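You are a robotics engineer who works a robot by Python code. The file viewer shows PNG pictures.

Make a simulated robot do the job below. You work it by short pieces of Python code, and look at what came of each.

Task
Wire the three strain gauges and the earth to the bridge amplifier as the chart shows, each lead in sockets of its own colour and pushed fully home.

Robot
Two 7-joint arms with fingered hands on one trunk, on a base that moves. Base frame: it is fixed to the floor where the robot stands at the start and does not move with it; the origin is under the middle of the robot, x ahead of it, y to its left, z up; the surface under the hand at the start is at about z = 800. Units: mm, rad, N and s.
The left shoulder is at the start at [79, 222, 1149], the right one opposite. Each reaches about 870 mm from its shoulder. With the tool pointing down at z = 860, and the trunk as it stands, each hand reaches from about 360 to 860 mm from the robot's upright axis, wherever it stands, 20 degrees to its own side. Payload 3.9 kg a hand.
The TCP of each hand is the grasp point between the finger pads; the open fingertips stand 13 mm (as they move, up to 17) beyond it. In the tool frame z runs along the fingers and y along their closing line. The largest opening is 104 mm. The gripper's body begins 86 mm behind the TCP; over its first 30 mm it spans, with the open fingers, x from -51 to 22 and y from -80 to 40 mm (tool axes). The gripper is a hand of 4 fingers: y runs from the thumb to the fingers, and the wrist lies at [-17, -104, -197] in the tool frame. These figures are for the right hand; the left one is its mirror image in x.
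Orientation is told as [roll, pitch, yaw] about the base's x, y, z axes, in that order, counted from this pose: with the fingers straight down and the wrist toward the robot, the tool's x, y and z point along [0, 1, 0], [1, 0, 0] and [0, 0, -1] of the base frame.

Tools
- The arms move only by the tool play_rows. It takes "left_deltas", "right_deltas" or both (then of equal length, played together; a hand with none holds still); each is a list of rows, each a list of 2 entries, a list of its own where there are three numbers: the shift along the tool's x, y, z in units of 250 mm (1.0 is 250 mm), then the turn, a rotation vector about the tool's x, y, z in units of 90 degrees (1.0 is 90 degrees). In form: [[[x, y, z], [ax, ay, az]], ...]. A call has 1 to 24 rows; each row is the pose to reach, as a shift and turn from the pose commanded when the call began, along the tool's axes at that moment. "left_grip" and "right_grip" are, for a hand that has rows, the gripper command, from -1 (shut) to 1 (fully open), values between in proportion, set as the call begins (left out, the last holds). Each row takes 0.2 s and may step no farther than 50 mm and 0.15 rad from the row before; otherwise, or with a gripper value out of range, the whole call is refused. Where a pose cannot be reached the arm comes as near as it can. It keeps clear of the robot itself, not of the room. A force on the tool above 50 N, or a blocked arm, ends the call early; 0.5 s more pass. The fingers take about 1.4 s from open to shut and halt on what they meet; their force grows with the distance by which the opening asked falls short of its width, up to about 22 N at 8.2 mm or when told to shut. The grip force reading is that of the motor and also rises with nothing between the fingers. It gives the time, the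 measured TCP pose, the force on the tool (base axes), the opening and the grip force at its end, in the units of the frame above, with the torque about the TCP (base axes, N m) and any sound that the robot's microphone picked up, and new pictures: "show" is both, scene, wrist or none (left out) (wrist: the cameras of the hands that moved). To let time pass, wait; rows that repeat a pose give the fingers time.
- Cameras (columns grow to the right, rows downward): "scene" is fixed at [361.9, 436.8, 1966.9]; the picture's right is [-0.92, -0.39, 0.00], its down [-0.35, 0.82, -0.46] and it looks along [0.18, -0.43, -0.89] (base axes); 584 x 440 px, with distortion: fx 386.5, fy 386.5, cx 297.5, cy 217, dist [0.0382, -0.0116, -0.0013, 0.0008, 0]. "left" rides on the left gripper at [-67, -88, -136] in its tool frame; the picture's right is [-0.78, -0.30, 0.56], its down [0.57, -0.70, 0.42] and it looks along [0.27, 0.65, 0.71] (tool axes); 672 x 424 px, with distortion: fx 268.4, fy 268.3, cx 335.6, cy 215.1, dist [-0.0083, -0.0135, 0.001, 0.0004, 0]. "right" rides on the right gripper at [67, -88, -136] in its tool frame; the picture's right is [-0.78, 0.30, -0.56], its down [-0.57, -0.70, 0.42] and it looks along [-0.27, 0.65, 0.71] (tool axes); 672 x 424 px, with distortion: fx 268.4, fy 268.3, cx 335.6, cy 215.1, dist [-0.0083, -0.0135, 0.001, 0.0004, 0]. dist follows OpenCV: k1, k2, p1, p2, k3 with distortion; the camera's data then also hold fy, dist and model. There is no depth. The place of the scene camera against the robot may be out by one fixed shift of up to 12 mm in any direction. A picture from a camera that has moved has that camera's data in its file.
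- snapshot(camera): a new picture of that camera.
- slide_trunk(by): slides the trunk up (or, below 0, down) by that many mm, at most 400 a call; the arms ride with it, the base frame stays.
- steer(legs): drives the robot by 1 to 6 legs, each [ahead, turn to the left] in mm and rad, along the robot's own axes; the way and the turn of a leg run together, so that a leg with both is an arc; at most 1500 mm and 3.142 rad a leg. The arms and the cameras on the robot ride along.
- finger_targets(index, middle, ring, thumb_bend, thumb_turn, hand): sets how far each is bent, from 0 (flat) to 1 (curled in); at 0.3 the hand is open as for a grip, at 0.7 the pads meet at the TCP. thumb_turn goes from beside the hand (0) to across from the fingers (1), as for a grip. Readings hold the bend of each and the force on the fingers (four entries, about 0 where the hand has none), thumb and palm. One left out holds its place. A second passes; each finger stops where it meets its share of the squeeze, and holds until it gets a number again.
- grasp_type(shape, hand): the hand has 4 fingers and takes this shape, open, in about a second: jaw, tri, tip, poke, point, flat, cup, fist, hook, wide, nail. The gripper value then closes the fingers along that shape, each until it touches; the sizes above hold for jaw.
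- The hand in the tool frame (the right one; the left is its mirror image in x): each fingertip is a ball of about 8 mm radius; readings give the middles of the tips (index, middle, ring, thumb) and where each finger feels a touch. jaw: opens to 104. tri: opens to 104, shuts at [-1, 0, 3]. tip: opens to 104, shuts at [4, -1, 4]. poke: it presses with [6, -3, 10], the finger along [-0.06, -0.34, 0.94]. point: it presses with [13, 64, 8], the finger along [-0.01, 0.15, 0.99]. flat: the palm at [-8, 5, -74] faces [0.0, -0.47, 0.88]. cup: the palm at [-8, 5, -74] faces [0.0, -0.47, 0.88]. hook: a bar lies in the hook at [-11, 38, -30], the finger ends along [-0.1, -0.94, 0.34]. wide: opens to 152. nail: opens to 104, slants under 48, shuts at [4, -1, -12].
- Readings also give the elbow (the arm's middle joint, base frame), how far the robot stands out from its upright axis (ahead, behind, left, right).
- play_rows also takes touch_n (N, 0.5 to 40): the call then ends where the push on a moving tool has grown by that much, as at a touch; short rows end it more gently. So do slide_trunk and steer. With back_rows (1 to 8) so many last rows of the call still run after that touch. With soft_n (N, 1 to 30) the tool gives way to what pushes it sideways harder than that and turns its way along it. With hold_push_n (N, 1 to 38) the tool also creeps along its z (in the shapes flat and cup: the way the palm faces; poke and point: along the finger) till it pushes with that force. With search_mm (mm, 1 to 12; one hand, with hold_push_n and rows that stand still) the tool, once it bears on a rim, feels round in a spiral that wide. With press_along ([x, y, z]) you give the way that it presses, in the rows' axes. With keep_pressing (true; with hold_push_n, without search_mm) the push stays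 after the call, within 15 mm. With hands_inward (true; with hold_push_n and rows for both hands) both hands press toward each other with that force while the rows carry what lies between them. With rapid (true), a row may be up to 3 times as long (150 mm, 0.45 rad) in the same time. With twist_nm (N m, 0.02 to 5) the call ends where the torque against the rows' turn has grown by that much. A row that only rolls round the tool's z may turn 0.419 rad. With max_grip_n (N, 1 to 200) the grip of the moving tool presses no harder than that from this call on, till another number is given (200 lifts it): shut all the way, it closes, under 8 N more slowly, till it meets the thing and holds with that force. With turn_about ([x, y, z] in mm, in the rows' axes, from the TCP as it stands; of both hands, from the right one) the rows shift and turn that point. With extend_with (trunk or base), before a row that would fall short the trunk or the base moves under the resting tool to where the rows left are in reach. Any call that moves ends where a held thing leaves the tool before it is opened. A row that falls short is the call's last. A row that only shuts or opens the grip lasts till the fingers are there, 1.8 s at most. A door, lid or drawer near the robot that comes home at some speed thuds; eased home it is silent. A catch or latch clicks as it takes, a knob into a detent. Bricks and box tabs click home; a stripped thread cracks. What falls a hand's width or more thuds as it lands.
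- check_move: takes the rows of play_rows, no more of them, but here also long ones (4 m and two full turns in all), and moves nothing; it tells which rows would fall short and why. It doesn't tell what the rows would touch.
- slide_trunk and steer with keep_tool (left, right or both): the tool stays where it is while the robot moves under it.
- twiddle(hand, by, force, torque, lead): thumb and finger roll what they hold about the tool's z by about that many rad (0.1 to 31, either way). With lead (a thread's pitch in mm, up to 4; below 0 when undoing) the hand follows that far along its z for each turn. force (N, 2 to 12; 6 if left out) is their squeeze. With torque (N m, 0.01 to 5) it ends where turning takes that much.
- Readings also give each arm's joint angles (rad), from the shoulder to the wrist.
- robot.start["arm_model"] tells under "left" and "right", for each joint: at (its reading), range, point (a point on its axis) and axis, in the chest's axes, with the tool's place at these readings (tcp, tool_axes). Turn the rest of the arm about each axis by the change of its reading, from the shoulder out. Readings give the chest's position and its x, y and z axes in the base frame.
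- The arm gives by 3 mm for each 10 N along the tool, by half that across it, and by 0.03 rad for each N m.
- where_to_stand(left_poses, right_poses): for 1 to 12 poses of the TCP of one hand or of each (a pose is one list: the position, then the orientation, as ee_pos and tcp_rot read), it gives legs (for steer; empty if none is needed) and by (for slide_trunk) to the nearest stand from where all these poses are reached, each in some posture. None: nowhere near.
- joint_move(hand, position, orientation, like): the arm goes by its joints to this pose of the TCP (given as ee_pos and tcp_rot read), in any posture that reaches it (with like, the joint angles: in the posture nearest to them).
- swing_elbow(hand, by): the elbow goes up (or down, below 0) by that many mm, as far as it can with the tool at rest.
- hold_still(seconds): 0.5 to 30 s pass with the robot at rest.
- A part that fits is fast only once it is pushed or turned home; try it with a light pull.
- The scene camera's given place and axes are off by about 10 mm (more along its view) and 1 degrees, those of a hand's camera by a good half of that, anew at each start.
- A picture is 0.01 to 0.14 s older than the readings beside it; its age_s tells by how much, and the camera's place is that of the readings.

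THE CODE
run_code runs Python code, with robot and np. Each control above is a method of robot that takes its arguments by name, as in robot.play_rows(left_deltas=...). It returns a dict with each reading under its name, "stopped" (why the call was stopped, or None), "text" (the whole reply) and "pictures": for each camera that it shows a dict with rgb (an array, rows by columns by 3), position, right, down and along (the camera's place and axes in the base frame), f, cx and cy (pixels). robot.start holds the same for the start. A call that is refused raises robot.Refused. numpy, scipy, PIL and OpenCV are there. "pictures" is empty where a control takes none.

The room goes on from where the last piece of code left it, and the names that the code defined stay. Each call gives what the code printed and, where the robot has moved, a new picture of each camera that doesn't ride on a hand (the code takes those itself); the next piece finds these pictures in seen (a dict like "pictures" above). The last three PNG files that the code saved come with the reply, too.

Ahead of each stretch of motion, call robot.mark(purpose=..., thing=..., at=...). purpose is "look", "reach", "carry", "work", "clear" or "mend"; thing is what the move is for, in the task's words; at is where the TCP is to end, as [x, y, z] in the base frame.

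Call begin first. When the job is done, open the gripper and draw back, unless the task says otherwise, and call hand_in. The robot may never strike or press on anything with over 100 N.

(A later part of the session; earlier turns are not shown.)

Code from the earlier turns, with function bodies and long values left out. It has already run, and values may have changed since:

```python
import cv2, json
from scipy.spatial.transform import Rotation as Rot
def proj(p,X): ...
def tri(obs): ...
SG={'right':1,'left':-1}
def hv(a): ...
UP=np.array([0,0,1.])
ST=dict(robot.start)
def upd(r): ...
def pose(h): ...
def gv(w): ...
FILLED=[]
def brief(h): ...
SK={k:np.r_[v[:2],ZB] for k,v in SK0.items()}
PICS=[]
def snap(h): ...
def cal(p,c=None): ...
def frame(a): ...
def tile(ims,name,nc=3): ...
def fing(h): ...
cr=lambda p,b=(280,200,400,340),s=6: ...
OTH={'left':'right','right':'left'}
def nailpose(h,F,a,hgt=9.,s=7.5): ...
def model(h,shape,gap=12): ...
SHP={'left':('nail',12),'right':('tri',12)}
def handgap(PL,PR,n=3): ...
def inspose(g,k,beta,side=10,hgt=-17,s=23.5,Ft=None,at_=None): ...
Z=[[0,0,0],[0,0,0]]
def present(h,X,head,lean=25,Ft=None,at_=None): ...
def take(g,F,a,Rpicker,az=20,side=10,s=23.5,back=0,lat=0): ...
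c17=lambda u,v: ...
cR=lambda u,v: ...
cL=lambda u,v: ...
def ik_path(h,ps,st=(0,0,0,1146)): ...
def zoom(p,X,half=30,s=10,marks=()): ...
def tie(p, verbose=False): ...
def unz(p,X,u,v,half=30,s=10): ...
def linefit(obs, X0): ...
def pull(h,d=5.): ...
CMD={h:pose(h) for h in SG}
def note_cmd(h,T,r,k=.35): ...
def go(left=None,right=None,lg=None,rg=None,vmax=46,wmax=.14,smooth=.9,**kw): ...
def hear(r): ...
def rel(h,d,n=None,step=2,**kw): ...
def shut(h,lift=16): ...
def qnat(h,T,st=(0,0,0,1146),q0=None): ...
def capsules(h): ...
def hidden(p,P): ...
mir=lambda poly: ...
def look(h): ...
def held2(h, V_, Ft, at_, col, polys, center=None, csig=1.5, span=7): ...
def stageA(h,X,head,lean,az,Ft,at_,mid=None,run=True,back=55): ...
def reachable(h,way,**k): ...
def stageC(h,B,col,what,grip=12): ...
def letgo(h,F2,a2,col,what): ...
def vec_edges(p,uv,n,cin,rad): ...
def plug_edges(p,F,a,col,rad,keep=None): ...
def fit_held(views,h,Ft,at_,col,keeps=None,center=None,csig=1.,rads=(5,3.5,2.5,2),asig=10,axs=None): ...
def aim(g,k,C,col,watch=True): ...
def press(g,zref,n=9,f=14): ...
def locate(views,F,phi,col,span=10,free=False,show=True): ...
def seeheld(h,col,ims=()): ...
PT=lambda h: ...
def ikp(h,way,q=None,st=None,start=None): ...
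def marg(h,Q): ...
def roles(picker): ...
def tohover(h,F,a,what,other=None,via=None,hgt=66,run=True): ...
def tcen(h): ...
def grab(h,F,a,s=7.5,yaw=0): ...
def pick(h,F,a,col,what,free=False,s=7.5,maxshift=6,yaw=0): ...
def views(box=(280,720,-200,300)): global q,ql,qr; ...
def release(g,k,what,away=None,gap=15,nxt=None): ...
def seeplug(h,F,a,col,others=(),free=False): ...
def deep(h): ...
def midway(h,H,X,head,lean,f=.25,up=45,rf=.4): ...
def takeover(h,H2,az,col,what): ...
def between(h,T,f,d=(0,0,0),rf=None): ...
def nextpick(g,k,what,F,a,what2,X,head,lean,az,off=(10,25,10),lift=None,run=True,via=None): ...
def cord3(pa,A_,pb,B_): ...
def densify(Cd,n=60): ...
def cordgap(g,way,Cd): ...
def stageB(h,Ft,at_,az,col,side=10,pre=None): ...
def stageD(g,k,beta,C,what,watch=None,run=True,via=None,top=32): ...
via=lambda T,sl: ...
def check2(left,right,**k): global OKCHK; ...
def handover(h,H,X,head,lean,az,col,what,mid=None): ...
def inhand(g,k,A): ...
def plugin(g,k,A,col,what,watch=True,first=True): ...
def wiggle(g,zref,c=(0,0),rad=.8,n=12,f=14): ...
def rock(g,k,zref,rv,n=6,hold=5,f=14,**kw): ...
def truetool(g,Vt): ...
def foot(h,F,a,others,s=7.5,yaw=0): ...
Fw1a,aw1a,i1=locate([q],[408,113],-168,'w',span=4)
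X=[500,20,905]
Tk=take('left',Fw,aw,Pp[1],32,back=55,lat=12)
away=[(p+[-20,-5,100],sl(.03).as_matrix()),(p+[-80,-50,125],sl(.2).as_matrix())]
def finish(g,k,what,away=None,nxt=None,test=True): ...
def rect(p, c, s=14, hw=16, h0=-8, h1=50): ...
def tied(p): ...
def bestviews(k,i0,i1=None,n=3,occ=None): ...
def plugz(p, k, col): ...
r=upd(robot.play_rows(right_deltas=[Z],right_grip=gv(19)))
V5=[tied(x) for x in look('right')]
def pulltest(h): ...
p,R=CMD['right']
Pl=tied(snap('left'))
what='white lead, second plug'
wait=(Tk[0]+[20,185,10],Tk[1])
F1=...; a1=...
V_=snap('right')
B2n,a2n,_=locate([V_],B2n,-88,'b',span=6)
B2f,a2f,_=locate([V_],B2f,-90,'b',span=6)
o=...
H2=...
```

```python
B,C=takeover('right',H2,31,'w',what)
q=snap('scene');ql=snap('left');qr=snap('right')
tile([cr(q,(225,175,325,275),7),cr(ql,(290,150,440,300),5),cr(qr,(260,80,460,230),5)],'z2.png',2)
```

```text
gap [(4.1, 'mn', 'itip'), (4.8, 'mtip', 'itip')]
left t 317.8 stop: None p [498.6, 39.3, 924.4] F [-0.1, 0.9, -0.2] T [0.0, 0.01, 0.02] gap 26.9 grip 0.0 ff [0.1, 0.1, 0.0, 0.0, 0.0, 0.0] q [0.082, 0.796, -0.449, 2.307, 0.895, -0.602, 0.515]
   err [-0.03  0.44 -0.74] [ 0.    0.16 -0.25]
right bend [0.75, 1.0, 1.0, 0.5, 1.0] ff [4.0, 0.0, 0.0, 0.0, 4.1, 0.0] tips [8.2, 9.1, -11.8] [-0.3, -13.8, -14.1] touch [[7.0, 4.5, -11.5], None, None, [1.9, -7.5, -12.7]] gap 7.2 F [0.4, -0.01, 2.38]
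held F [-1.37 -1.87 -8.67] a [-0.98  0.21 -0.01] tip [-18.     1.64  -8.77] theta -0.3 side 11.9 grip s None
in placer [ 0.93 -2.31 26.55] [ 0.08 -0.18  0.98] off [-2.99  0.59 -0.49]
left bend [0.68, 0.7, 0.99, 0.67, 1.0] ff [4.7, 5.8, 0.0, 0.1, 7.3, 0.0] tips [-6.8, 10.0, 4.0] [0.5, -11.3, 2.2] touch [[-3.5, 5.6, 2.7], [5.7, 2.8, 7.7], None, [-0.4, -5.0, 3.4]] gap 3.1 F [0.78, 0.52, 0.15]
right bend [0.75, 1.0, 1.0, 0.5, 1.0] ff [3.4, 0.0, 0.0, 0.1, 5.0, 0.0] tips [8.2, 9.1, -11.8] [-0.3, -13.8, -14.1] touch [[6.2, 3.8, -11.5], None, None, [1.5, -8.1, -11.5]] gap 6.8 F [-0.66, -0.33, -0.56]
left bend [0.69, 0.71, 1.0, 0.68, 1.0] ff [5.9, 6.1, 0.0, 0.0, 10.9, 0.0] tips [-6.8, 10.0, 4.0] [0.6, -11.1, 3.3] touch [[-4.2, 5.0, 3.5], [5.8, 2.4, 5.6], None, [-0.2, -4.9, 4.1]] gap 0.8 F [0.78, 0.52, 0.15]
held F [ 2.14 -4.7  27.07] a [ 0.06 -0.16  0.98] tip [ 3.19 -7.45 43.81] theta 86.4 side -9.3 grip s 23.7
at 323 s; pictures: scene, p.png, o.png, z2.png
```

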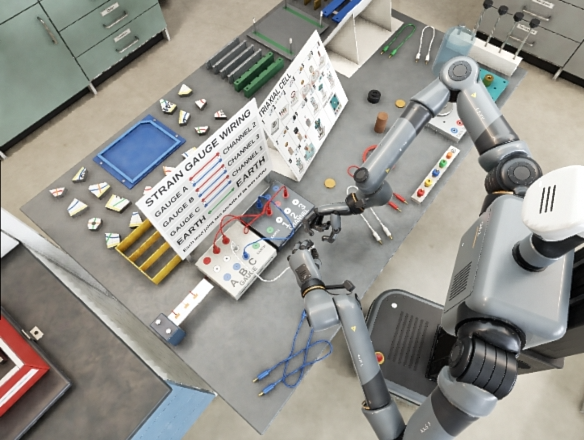

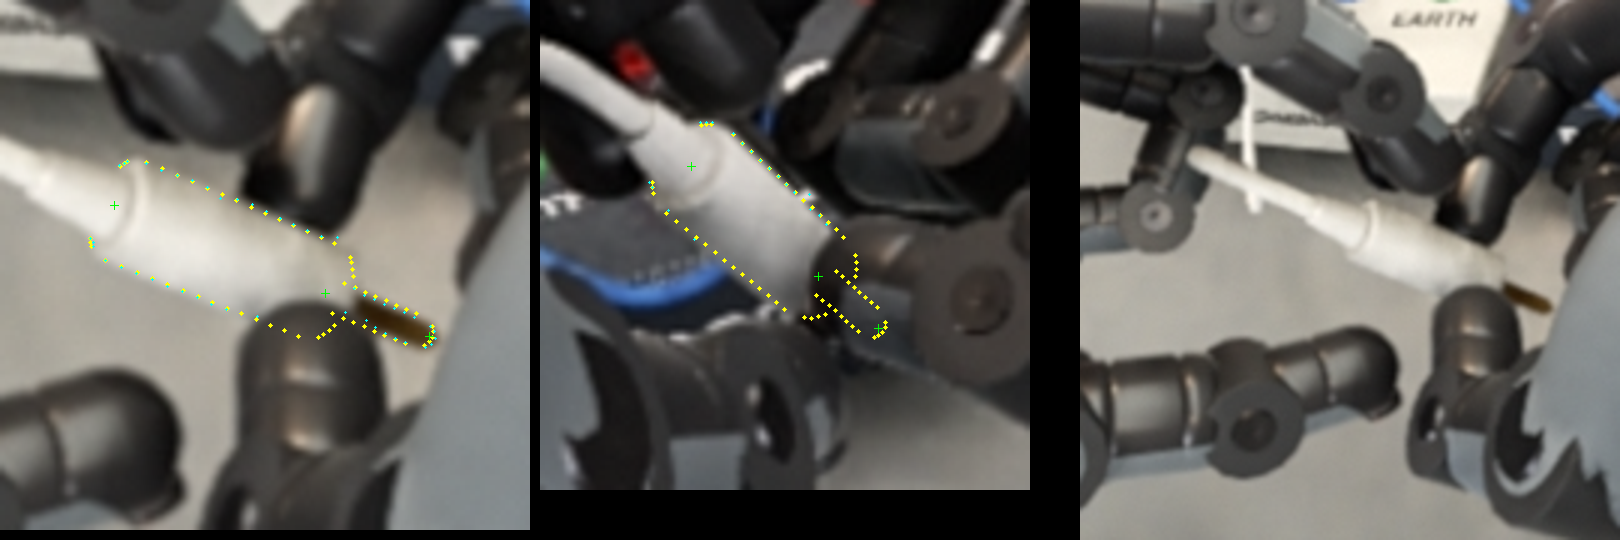

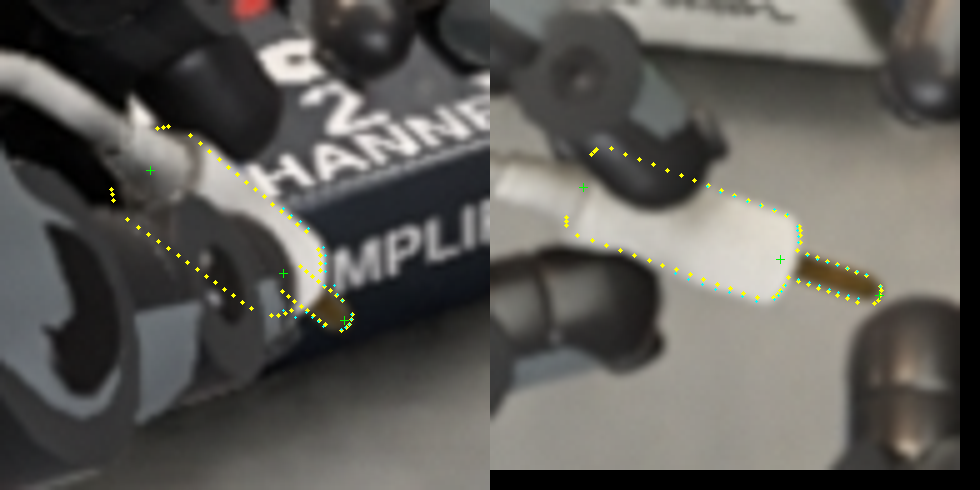

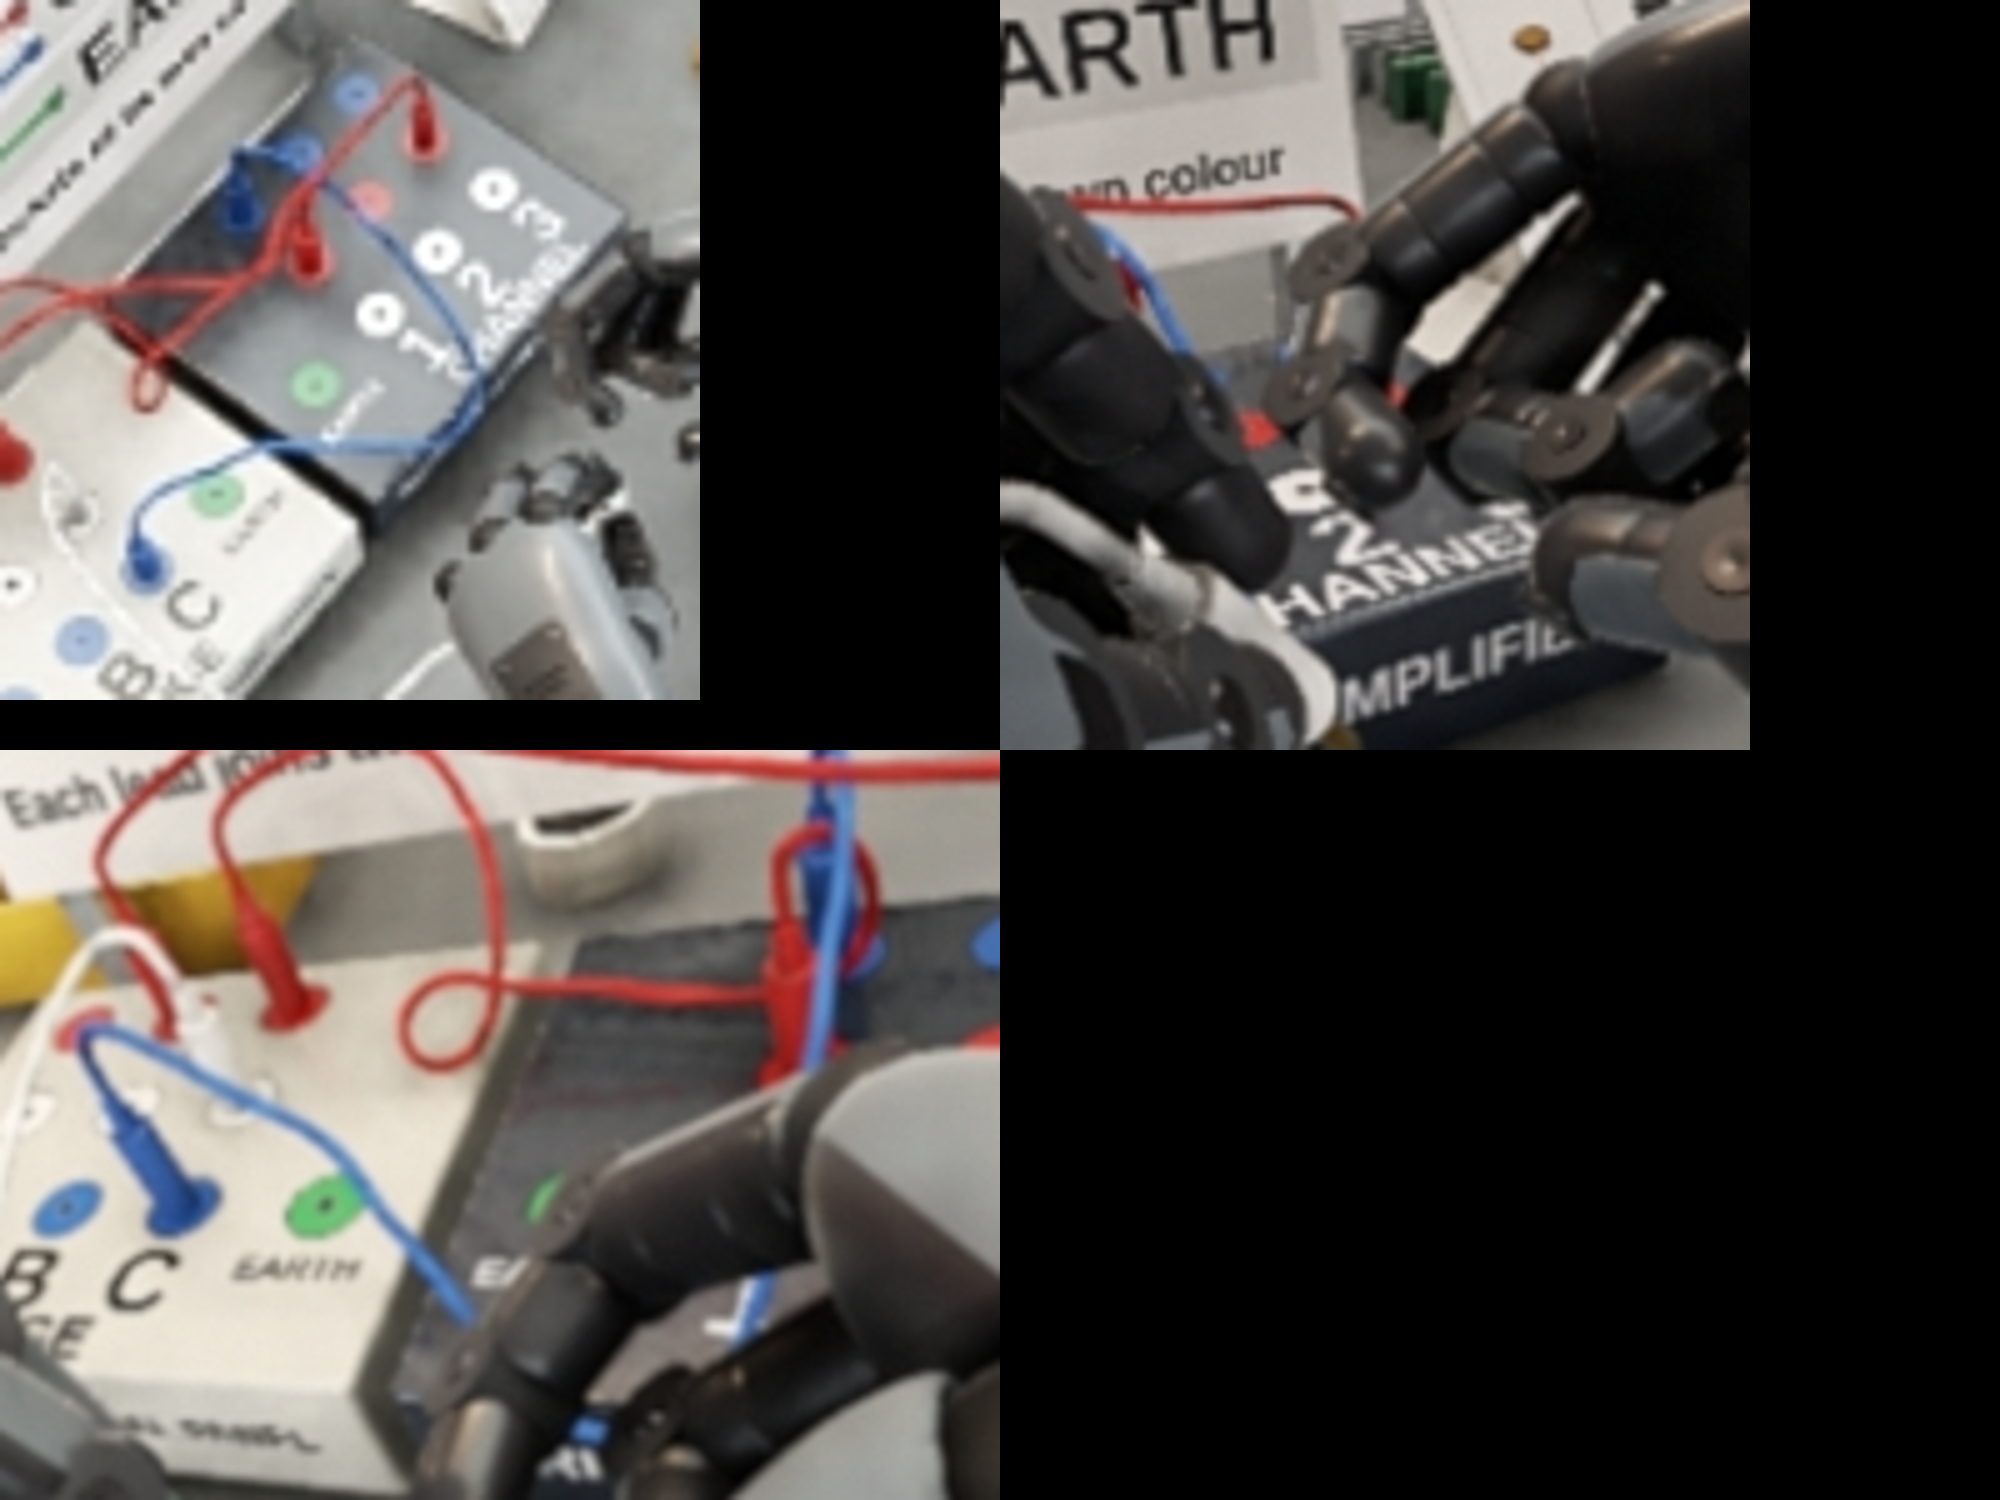

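```python
Pp,Fw,aw=present('left',[520,115,895],-3,22);TkR=take('right',Fw,aw,Pp[1],34,back=55,lat=12)
for f,d in ((.3,(-45,-75,-10)),(.5,(-50,-120,-20))):
    Wt=between('right',TkR,f,d);print(Wt[0]);stageD('left','1w',-15,C,what,watch=[Wt],run=False)
```

```text
[457.61 -54.11 920.08]
left 7 rows {'plug1r': (20.6, 'mtip', 6)}
right 7 rows {}
hands (21.9, 'in', 'itip') 0
['every row is in reach']
left 1 rows {'boxes': (11.1, 'tn2', 0), 'plug1r': (7.7, 'mdip', 0)}
watcher sees socket at [385.27 186.57] dist 355 heading 11 elev 37
[458.12 -83.56 920.83]
left 7 rows {'plug1r': (20.6, 'mtip', 6)}
right 7 rows {}
hands (24.1, 'in', 'itip') 0
['every row is in reach']
left 1 rows {'boxes': (11.1, 'tn2', 0), 'plug1r': (7.7, 'mdip', 0)}
watcher sees socket at [369.54 200.61] dist 364 heading 15 elev 35
at 323 s; pictures: scene
```

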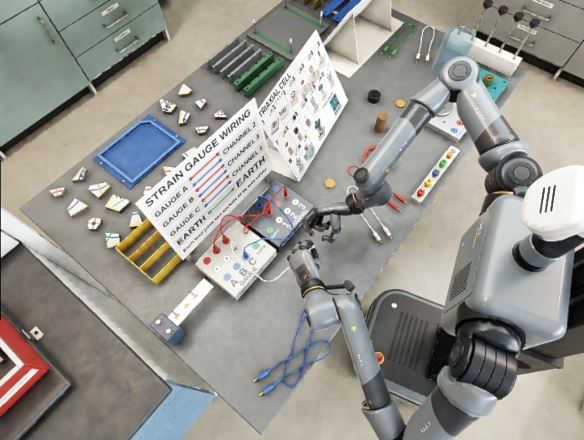

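```python
def camat(h,Pw):
    cam=dict(cal(PICS[1 if h=='left' else 2]));p0,R0_=cam['tcp'];Rr=Pw[1]@R0_.T
    cam['position']=Pw[0]+Rr@(cam['position']-p0)
    for kk in ('right','down','along'): cam[kk]=Rr@cam[kk]
    return cam
def sees(h,Pw,X_):
    uv=proj(camat(h,Pw),X_);u=uv[0] if h=='right' else 672-uv[0]
    edge=np.interp(uv[1],[110,135,160,220,270,330,380],[700,400,352,328,315,315,700])
    return 40<uv[0]<630 and 45<uv[1]<380 and u<edge
def watcher(g,k,beta,C,pref,gapmin=45,zmin=880):
    h=OTH[g];T=inspose(g,k,beta,hgt=-17,Ft=C[0],at_=C[1]);out=[]
    for dx in range(-90,31,30):
      for dy in range(-180,61,20):
        for dz in (-40,-20,0,20):
            d=np.array([dx,dy*SG[h],dz]);Pw=(pref[0]+d,pref[1])
            if Pw[0][2]<zmin or not(sees(h,Pw,SK[k]) and sees(h,Pw,SK[k]+[0,0,28])): continue
            out.append((np.linalg.norm(d),Pw))
    out.sort(key=lambda x:x[0])
    for n,Pw in out:
        if handgap(*((T,Pw) if g=='left' else (Pw,T)),1)[0][0]>gapmin: return Pw
for f in (0,.4):
    Wt=watcher('left','1w',-15,C,between('right',TkR,f,(-20,-30,0)));print(Wt[0]);stageD('left','1w',-15,C,what,watch=[Wt],run=False)
```

```text
[444.35 -32.45 893.95]
left 7 rows {'plug1r': (20.6, 'mtip', 6)}
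right 7 rows {}
hands (22.1, 'in', 'itip') 0
['every row is in reach']
left 1 rows {'boxes': (11.1, 'tn2', 0), 'plug1r': (7.7, 'mdip', 0)}
watcher sees socket at [382.39 134.75] dist 339 heading 8 elev 35
[ 485.36 -121.33  915.45]
left 7 rows {'plug1r': (20.6, 'mtip', 6)}
right 7 rows {}
hands (26.7, 'in', 'itip') 0
['every row is in reach']
left 1 rows {'boxes': (11.1, 'tn2', 0), 'plug1r': (7.7, 'mdip', 0)}
watcher sees socket at [332.8 198.7] dist 349 heading 25 elev 36
at 323 s; pictures: scene
```

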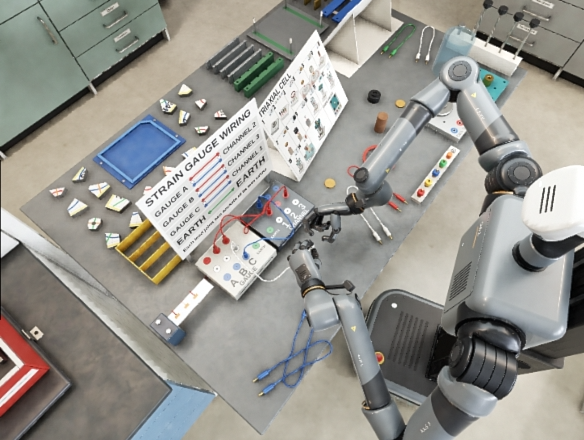

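```python
Wt=(Wt[0]+[-5,-8,0],Wt[1])
stageD('left','1w',-15,C,what,watch=[Wt])
A=aim('left','1w',C,'w')
```

```text
left 7 rows {'plug1r': (20.6, 'mtip', 6)}
right 7 rows {}
hands (27.5, 'in', 'itip') 0
['every row is in reach']
left 1 rows {'boxes': (11.1, 'tn2', 0), 'plug1r': (7.7, 'mdip', 0)}
watcher sees socket at [328.43 195.73] dist 355 heading 26 elev 35
left t 325.5 stop: None p [636.5, -49.4, 897.9] F [0.1, -0.2, -0.1] T [0.0, 0.0, 0.02] gap 0.1 grip 12.1 ff [7.1, 6.4, 0.0, 0.1, 11.6, 0.1] q [0.84, 0.48, -0.857, 1.693, 0.579, -1.086, 0.627]
   err [-1.24 -0.49  0.33] [-0.12  0.27 -0.24]
right t 325.5 stop: None p [479.7, -128.0, 917.4] F [-0.3, -0.8, -0.1] T [0.0, 0.0, -0.02] gap 25.2 grip 0.0 ff [0.0, 0.0, 0.1, 0.1, 0.0, 0.0] q [1.709, 1.644, -2.037, 2.208, -2.487, 0.07, -1.232]
   err [-0.66  1.33  1.95] [0.12 0.02 0.26]
left bend [0.68, 0.71, 1.0, 0.69, 1.0] ff [7.1, 6.4, 0.0, 0.1, 11.6, 0.1] tips [-6.8, 10.0, 4.0] [-1.0, -11.2, 3.7] touch [[-4.4, 6.0, 3.9], [6.1, 2.8, 4.1], None, [-1.1, -4.0, 4.0]] gap 0.1 F [0.78, 0.52, 0.15]
sockets used [5, 5]
held F [ 0.64 -3.75 27.29] a [ 0.05 -0.14  0.99] tip [ 1.47 -6.21 44.09] theta 87.1 side -8.3 grip s 24.0
tip - socket [-1.28 -2.7   9.86] axis [ 0.   -0.02 -1.  ]
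at 325 s; pictures: scene, o.png
```

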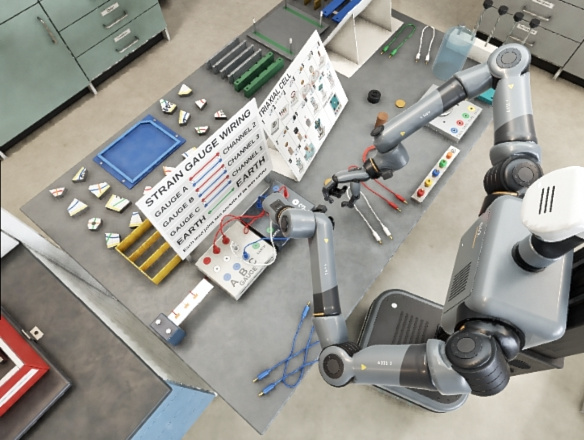

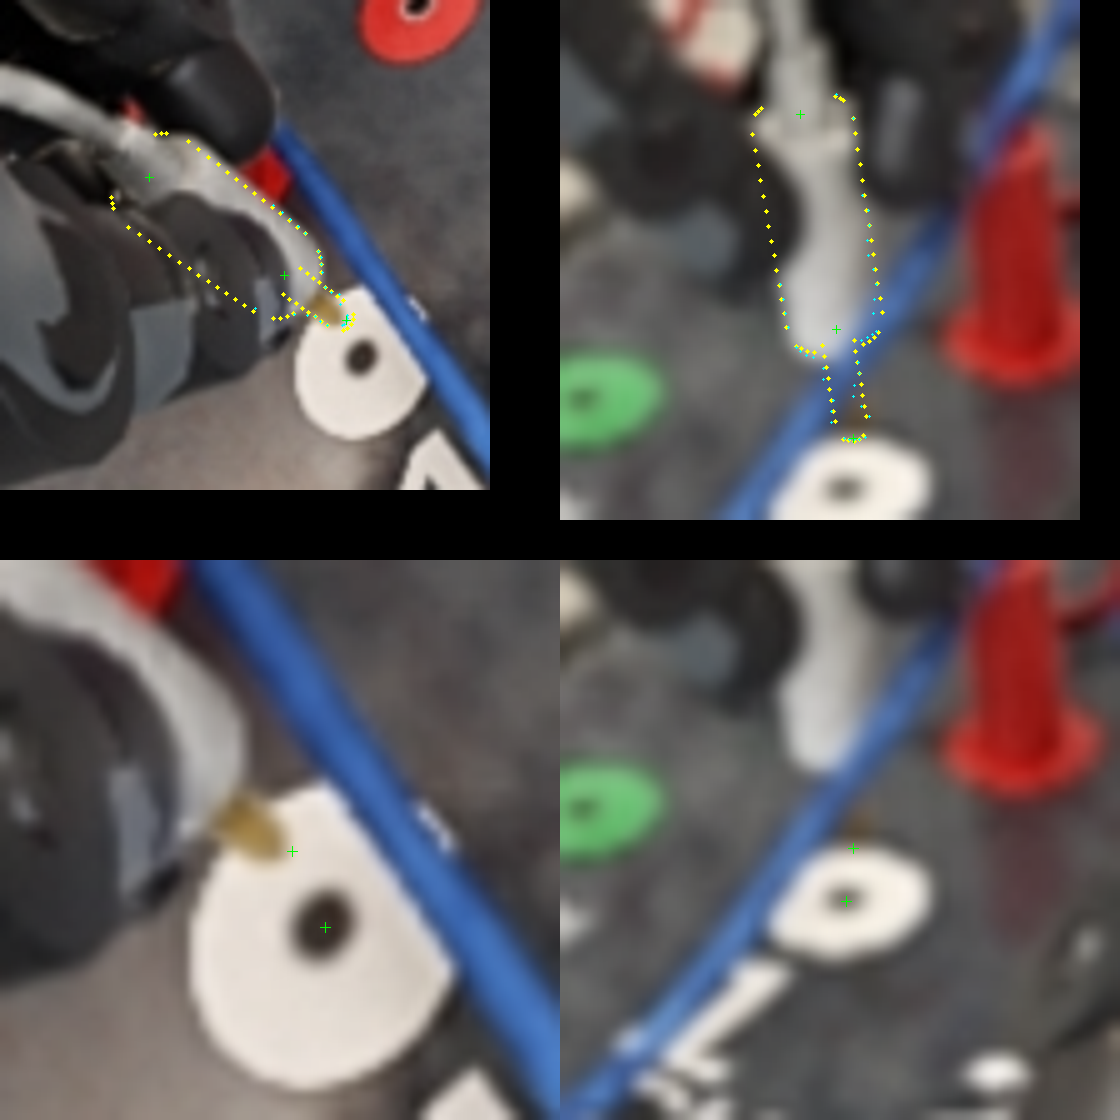

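```python
def centre(g,k,A,col,watch=True,bias=(0,0)):
    C=inhand(g,k,A);d,aw,_=A;d=d+[bias[0],bias[1],0];p,R=CMD[g];pm=pose(g)[0];tip=SK[k]+d-pm+p
    rv=np.cross(aw,-UP)*.8;Rr=Rot.from_rotvec(rv).as_matrix()
    go(**{g:[(tip+[-d[0],-d[1],4.5-d[2]]+Rr@(p-tip),Rr@R)]},vmax=6,wmax=.03)
    return aim(g,k,C,col,watch)
A2=centre('left','1w',A,'w',bias=(0,.8))
```

```text
left t 326.0 stop: None p [638.8, -48.2, 892.0] F [0.1, -0.5, -0.1] T [0.03, 0.03, -0.02] gap 0.1 grip 11.8 ff [7.1, 6.4, 0.1, 0.0, 11.6, 0.0] q [0.845, 0.476, -0.867, 1.681, 0.571, -1.089, 0.623]
   err [ 0.1  -0.25 -0.33] [ 0.07 -0.26 -0.03]
sockets used [3, 5]
held F [ 0.18 -4.17 26.47] a [ 0.1  -0.2   0.97] tip [ 1.91 -7.62 43.03] theta 84.0 side -11.7 grip s 24.0
tip - socket [0.18 0.57 4.76] axis [-0.02  0.07 -1.  ]
at 326 s; pictures: scene, o.png
```

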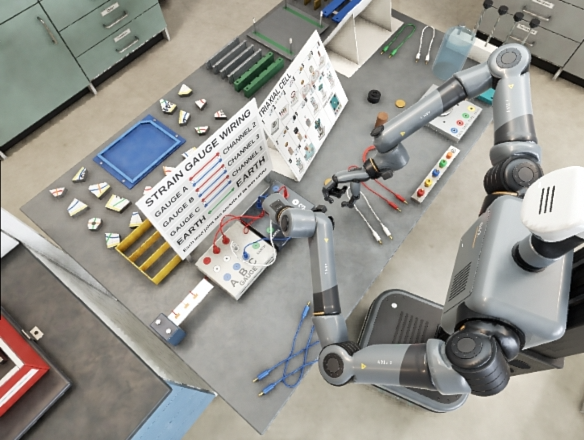

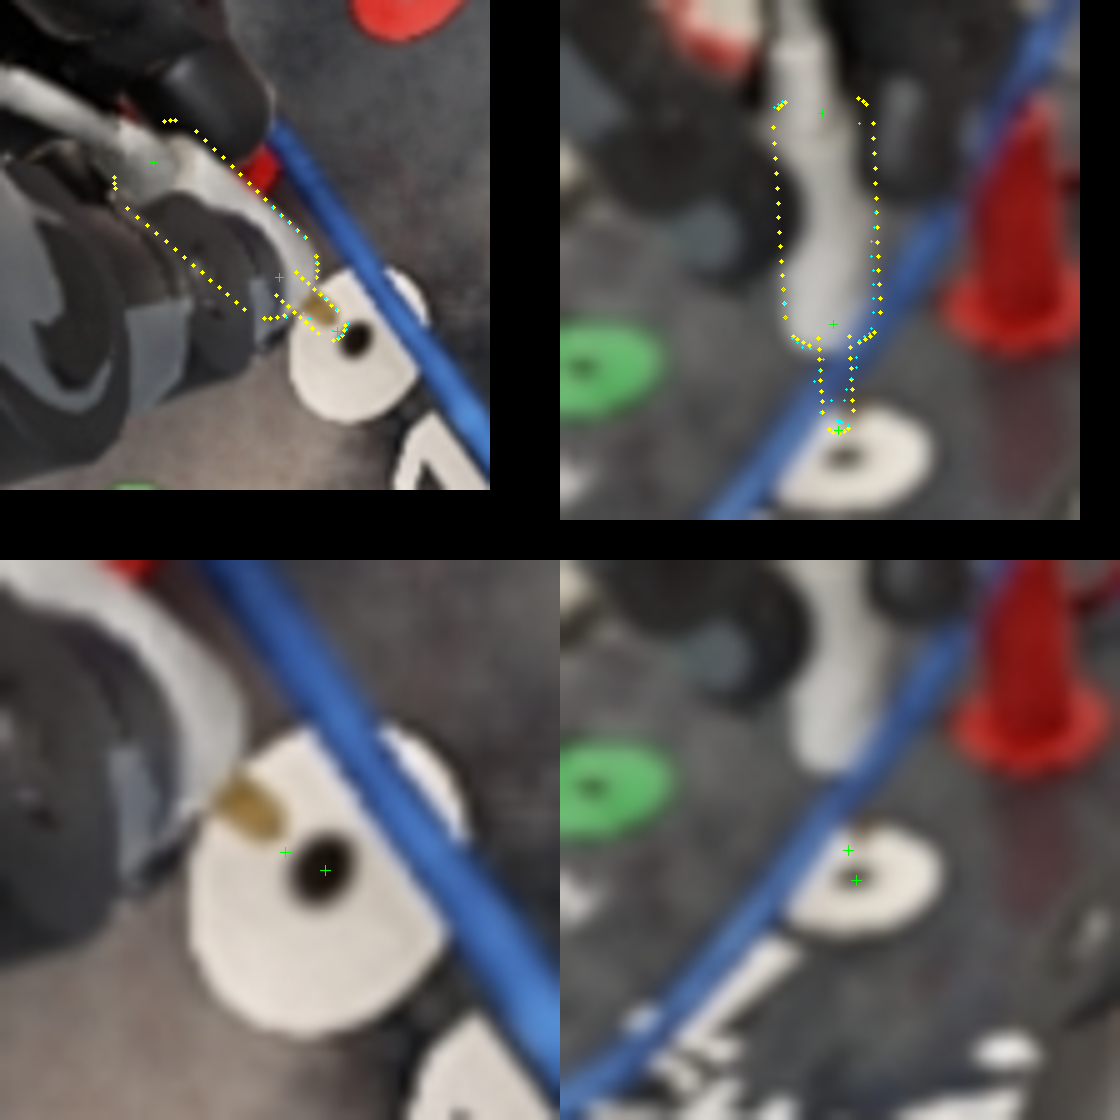

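```python
def manual(k,A,o1,o2,axis=None):
    tip=SK[k]+A[0];X_,e=tri([(v,proj(v,tip)+np.array(o)/10.) for v,o in zip(A[2],(o1,o2))]);print('tip - socket',X_-SK[k],e)
    return X_-SK[k],A[1] if axis is None else axis,A[2]
A3=manual('1w',A2,(-10,-21),(13,-17),-UP)
```

```text
tip - socket [ 1.28 -0.55  6.34] [np.float64(0.9410912737831383), np.float64(0.4750795505645832)]
at 326 s; pictures: none, as the robot has not moved
```

```python
zref,ok=plugin('left','1w',(np.array([.9,-.5,6.3]),-UP,A3[2]),'w',what,first=False);print(ok)
if not ok: V_=look('left');tile([zoom(x,SK['1w'],28,10,[SK['1w']]) for x in V_],'o.png')
else: views((280,720,0,500))
```

```text
left t 327.6 stop: None p [637.0, -48.1, 882.4] F [-0.9, -0.7, 4.2] T [0.02, 0.0, 0.03] gap 0.1 grip 11.5 ff [7.7, 6.9, 0.0, 0.0, 12.9, 0.1] q [0.829, 0.471, -0.876, 1.67, 0.555, -1.068, 0.623]
depth 3.3
NOT IN
False
at 328 s; pictures: scene, o.png
```

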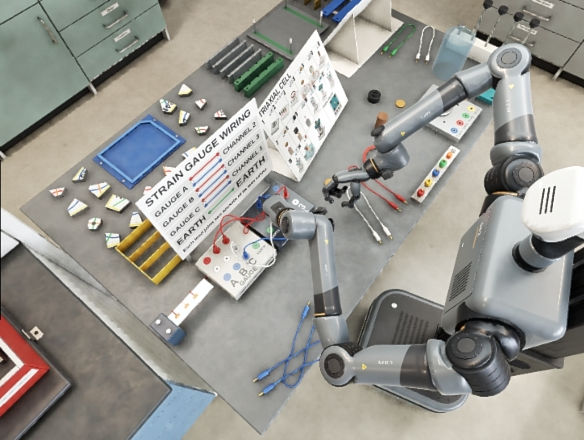

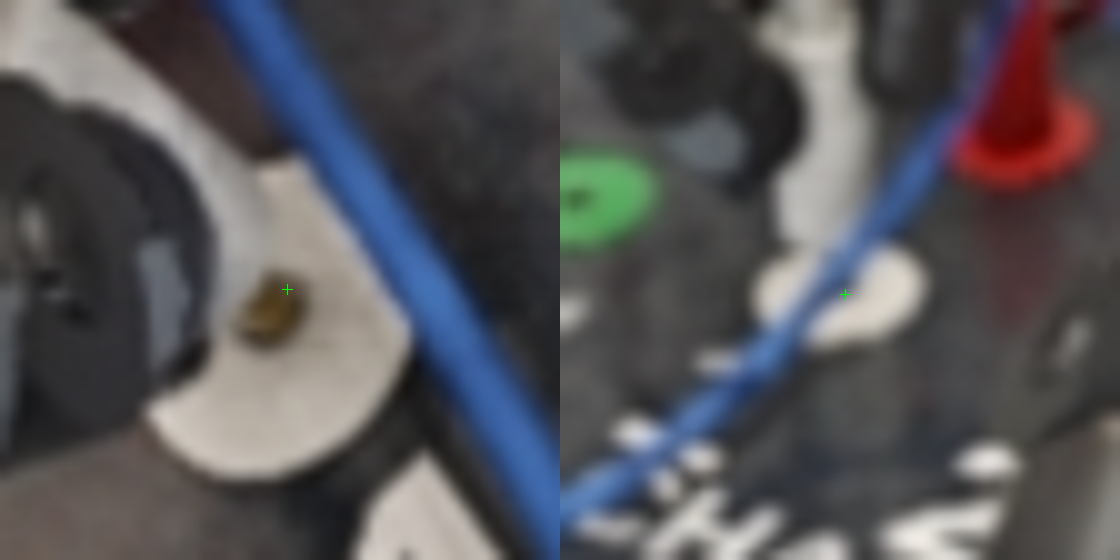

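```python
robot.mark(purpose='work',thing=what,at=[*pose('left')[0][:2],zref-17])
ok=wiggle('left',zref,(-.5,-.7),rad=0,n=10);print(ok)
if not ok: V_=look('left');tile([zoom(x,SK['1w'],28,10,[SK['1w']]) for x in V_],'o.png')
else: views((280,720,0,500))
```

```text
left t 329.8 stop: None p [637.8, -48.8, 875.2] F [-1.4, 3.1, 12.8] T [0.04, 0.0, 0.04] gap 0.4 grip 12.3 ff [8.1, 9.1, 0.0, 0.0, 15.8, 0.0] q [0.815, 0.466, -0.883, 1.658, 0.536, -1.045, 0.621]
depth 10.5
left bend [0.67, 0.71, 1.0, 0.69, 1.0] ff [8.1, 9.1, 0.0, 0.0, 15.8, 0.0] tips [-6.8, 10.0, 4.0] [-1.1, -9.5, 2.9] touch [[-5.0, 6.3, 3.5], [6.0, 1.9, 5.5], None, [-0.6, -5.0, 4.2]] gap 0.4 F [-0.63, 2.42, 10.27]
False
at 330 s; pictures: scene, o.png
```

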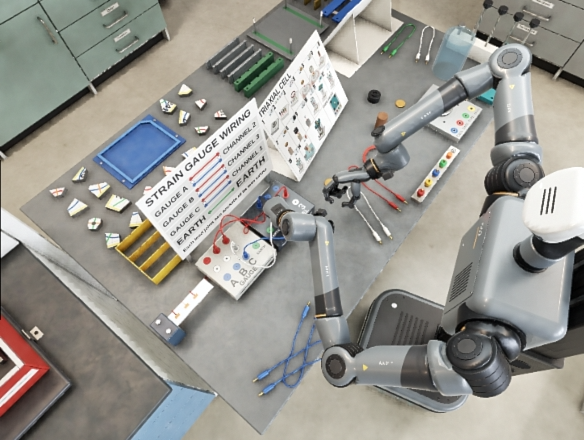

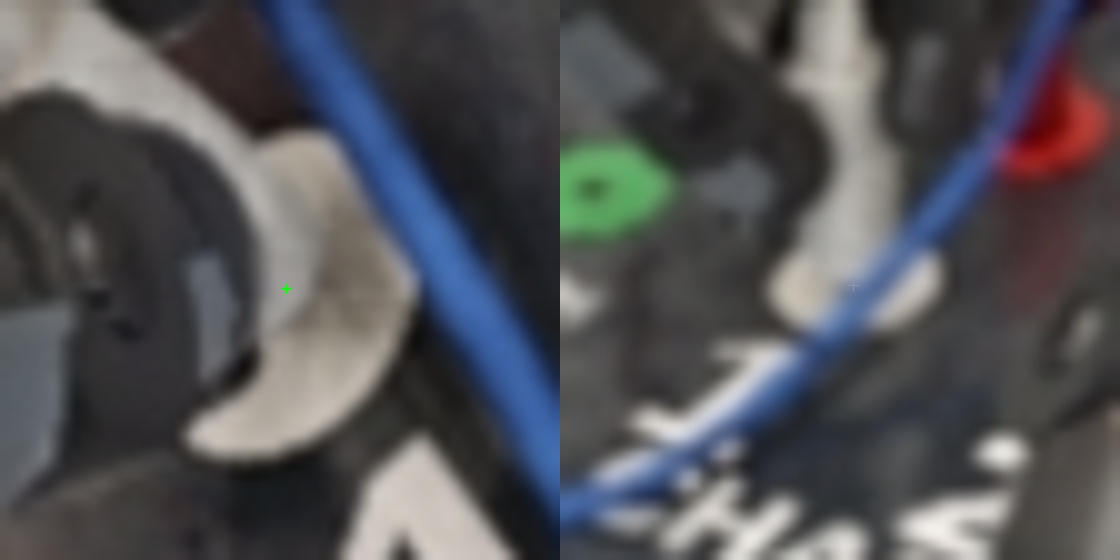

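```python
ok=wiggle('left',zref,(-.7,2.),rad=0,n=9,f=15);print(ok)
if not ok: V_=look('left');tile([zoom(x,SK['1w'],28,10,[SK['1w']]) for x in V_],'o.png')
else: views((280,720,0,500))
```

```text
left t 331.8 stop: None p [636.8, -47.4, 870.1] F [-0.1, 2.9, 13.8] T [-0.04, 0.02, 0.01] gap 0.5 grip 11.9 ff [9.9, 8.7, 0.0, 0.0, 14.5, 0.0] q [0.805, 0.468, -0.887, 1.658, 0.527, -1.033, 0.621]
  !! ['heard: snap']
depth 15.6
left bend [0.67, 0.72, 1.0, 0.69, 1.0] ff [9.9, 8.7, 0.0, 0.0, 14.5, 0.0] tips [-8.0, 11.5, 5.3] [-1.3, -9.1, 1.9] touch [[-5.2, 6.9, 3.9], [6.1, 3.9, 2.8], None, [-1.7, -3.4, 3.0]] gap 0.5 F [-0.26, 1.77, 12.6]
True
at 332 s; pictures: scene, p.png, o.png
```

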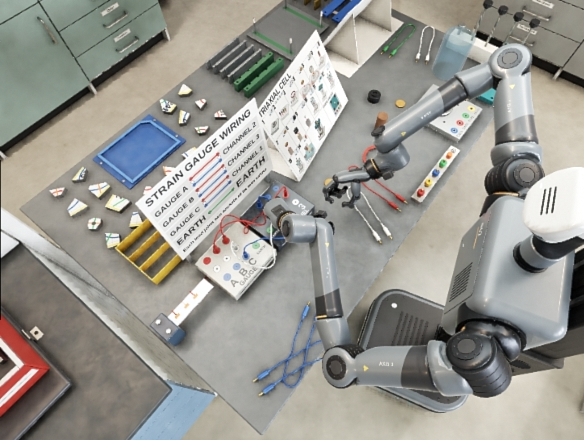

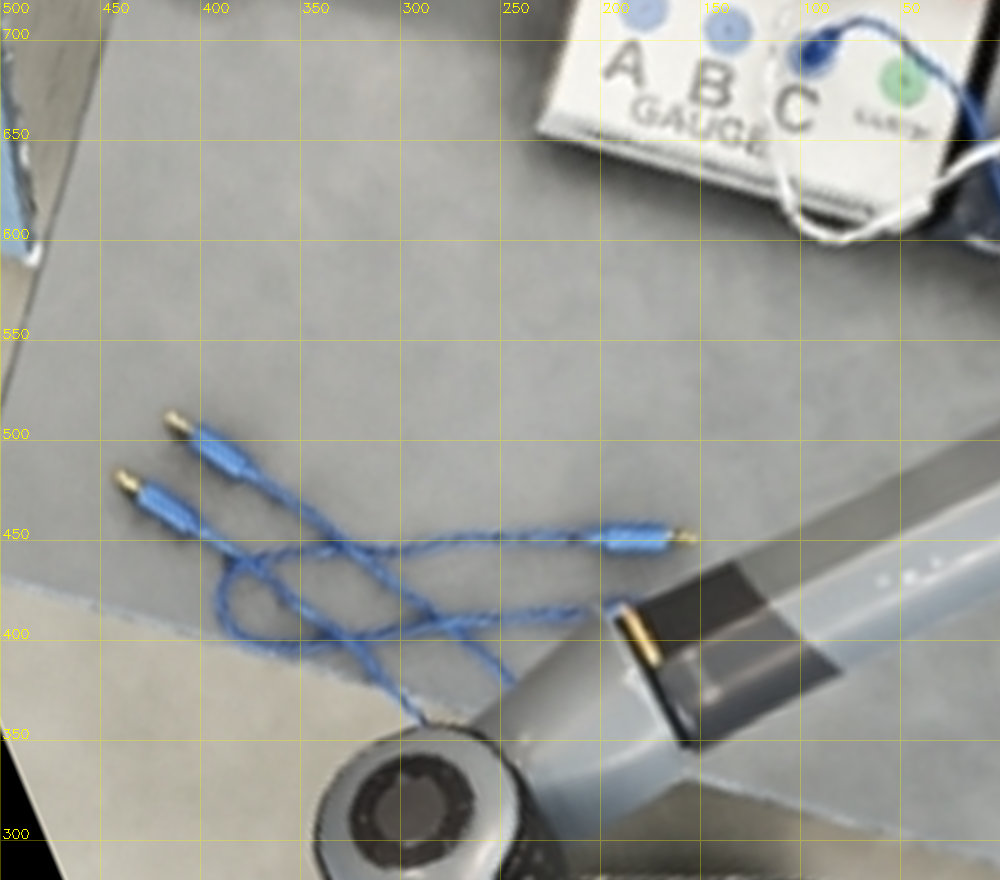

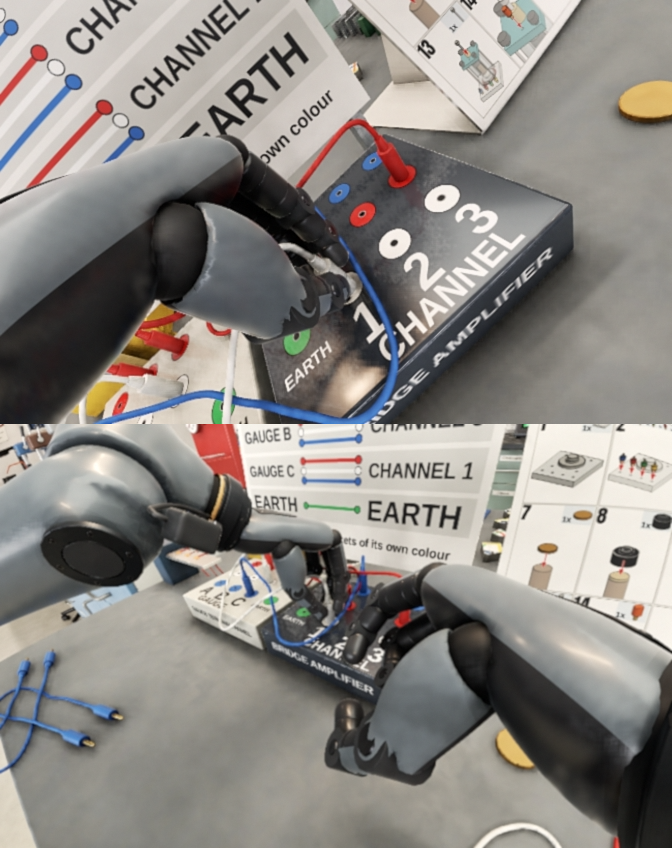

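```python
B1f,a1f,i1=locate([q],[501,401],56,'b',span=4);B1n,a1n,i2=locate([q],[473,428],56,'b',span=4);tile(i1+i2,'o.png')
for yaw in (-20,-10,0,10,20): print(yaw,end=' ');foot('left',B1n,a1n,[(B1f,a1f)],yaw=yaw)
for yaw in (-20,-10,0,10,20): print(yaw,end=' ');foot('left',B1f,a1f,[(B1n,a1n)],yaw=yaw)
```

```text
plug [503.5  403.22 805.17] phi 54.2 tilt -0.0 q 0.98
plug [474.89 429.22 805.17] phi 56.6 tilt -0.0 q 0.95
-20 footprint [(-4.0, 'idip')]
-10 footprint [(-4.3, 'idip')]
0 footprint [(-4.3, 'idip')]
10 footprint [(-2.3, 'idip')]
20 footprint [(0.5, 'idip')]
-20 footprint [(-6.1, 'tip_')]
-10 footprint [(-6.2, 'tip_')]
0 footprint [(-6.2, 'tip_')]
10 footprint [(-6.1, 'tip_')]
20 footprint [(-5.8, 'tip_')]
at 332 s; pictures: o.png
```

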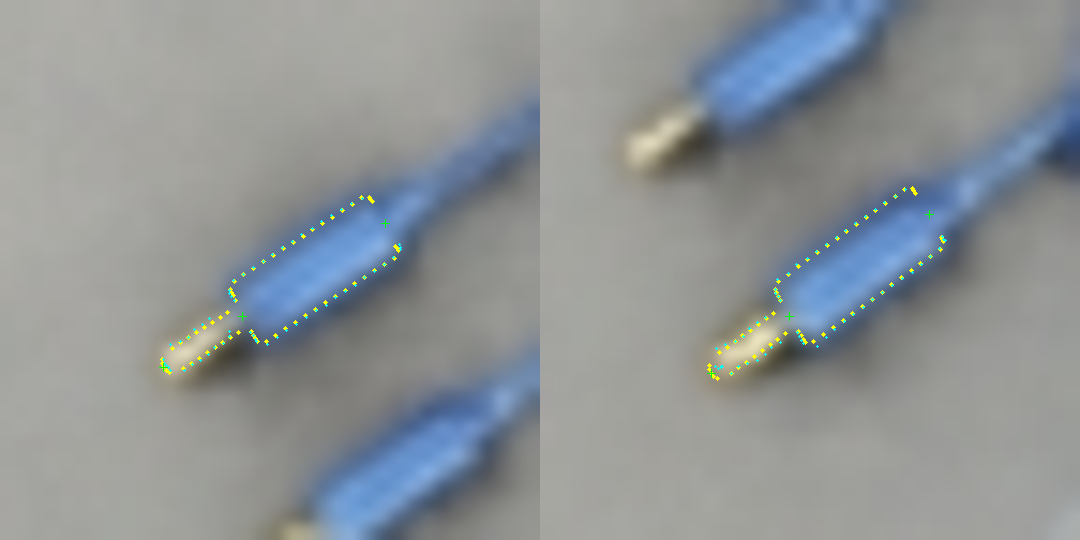

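```python
print([(i,PICS[i]['cam'],np.round(PICS[i]['tcp'][0]).tolist() if 'tcp' in PICS[i] else None) for i in range(len(PICS)-24,len(PICS))])
```

```text
[(184, 'right', [394.0, 123.0, 854.0]), (185, 'right', [394.0, 123.0, 854.0]), (186, 'right', [394.0, 123.0, 854.0]), (187, 'right', [415.0, 113.0, 811.0]), (188, 'right', [502.0, 29.0, 900.0]), (189, 'left', [506.0, 77.0, 966.0]), (190, 'right', [502.0, 30.0, 900.0]), (191, 'left', [499.0, 39.0, 924.0]), (192, 'left', [498.0, 37.0, 927.0]), (193, 'right', [495.0, -2.0, 913.0]), (194, 'scene', None), (195, 'left', [498.0, 37.0, 927.0]), (196, 'right', [495.0, -2.0, 913.0]), (197, 'left', [636.0, -49.0, 898.0]), (198, 'right', [480.0, -128.0, 917.0]), (199, 'left', [639.0, -48.0, 892.0]), (200, 'right', [480.0, -128.0, 917.0]), (201, 'left', [637.0, -48.0, 882.0]), (202, 'right', [479.0, -128.0, 918.0]), (203, 'left', [638.0, -49.0, 875.0]), (204, 'right', [479.0, -128.0, 918.0]), (205, 'scene', None), (206, 'left', [637.0, -47.0, 870.0]), (207, 'right', [478.0, -128.0, 918.0])]
at 332 s; pictures: none, as the robot has not moved
```

```python
def drawmodel(p,h,P,shape,gap,box,s,names=('itip','idip','ipip','ttip','tip_')):
    im=cr(p,box,s).copy();im=(255*(im/255.)**.6).astype(np.uint8);Xm,N=model(h,shape,gap)
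    for x,n in zip(Xm,N):
        if n in names:
            X_=P[0]+P[1]@x[:3];uv=proj(p,X_);v=X_-p['position'];e1,e2=frame(v/np.linalg.norm(v))
            for t in np.linspace(0,6.28,30): w=(proj(p,X_+x[3]*(np.cos(t)*e1+np.sin(t)*e2))-box[:2]+.5)*s;cv2.circle(im,(int(w[0]),int(w[1])),1,(0,255,0),-1)
    return im
P=PICS[193]['tcp']
tile([drawmodel(cal(PICS[192]),'right',P,'nail',24,(370,170,530,330),5),drawmodel(cal(PICS[193]),'right',P,'nail',24,(300,140,460,370),4)],'o.png')
```

```text
at 332 s; pictures: o.png
```

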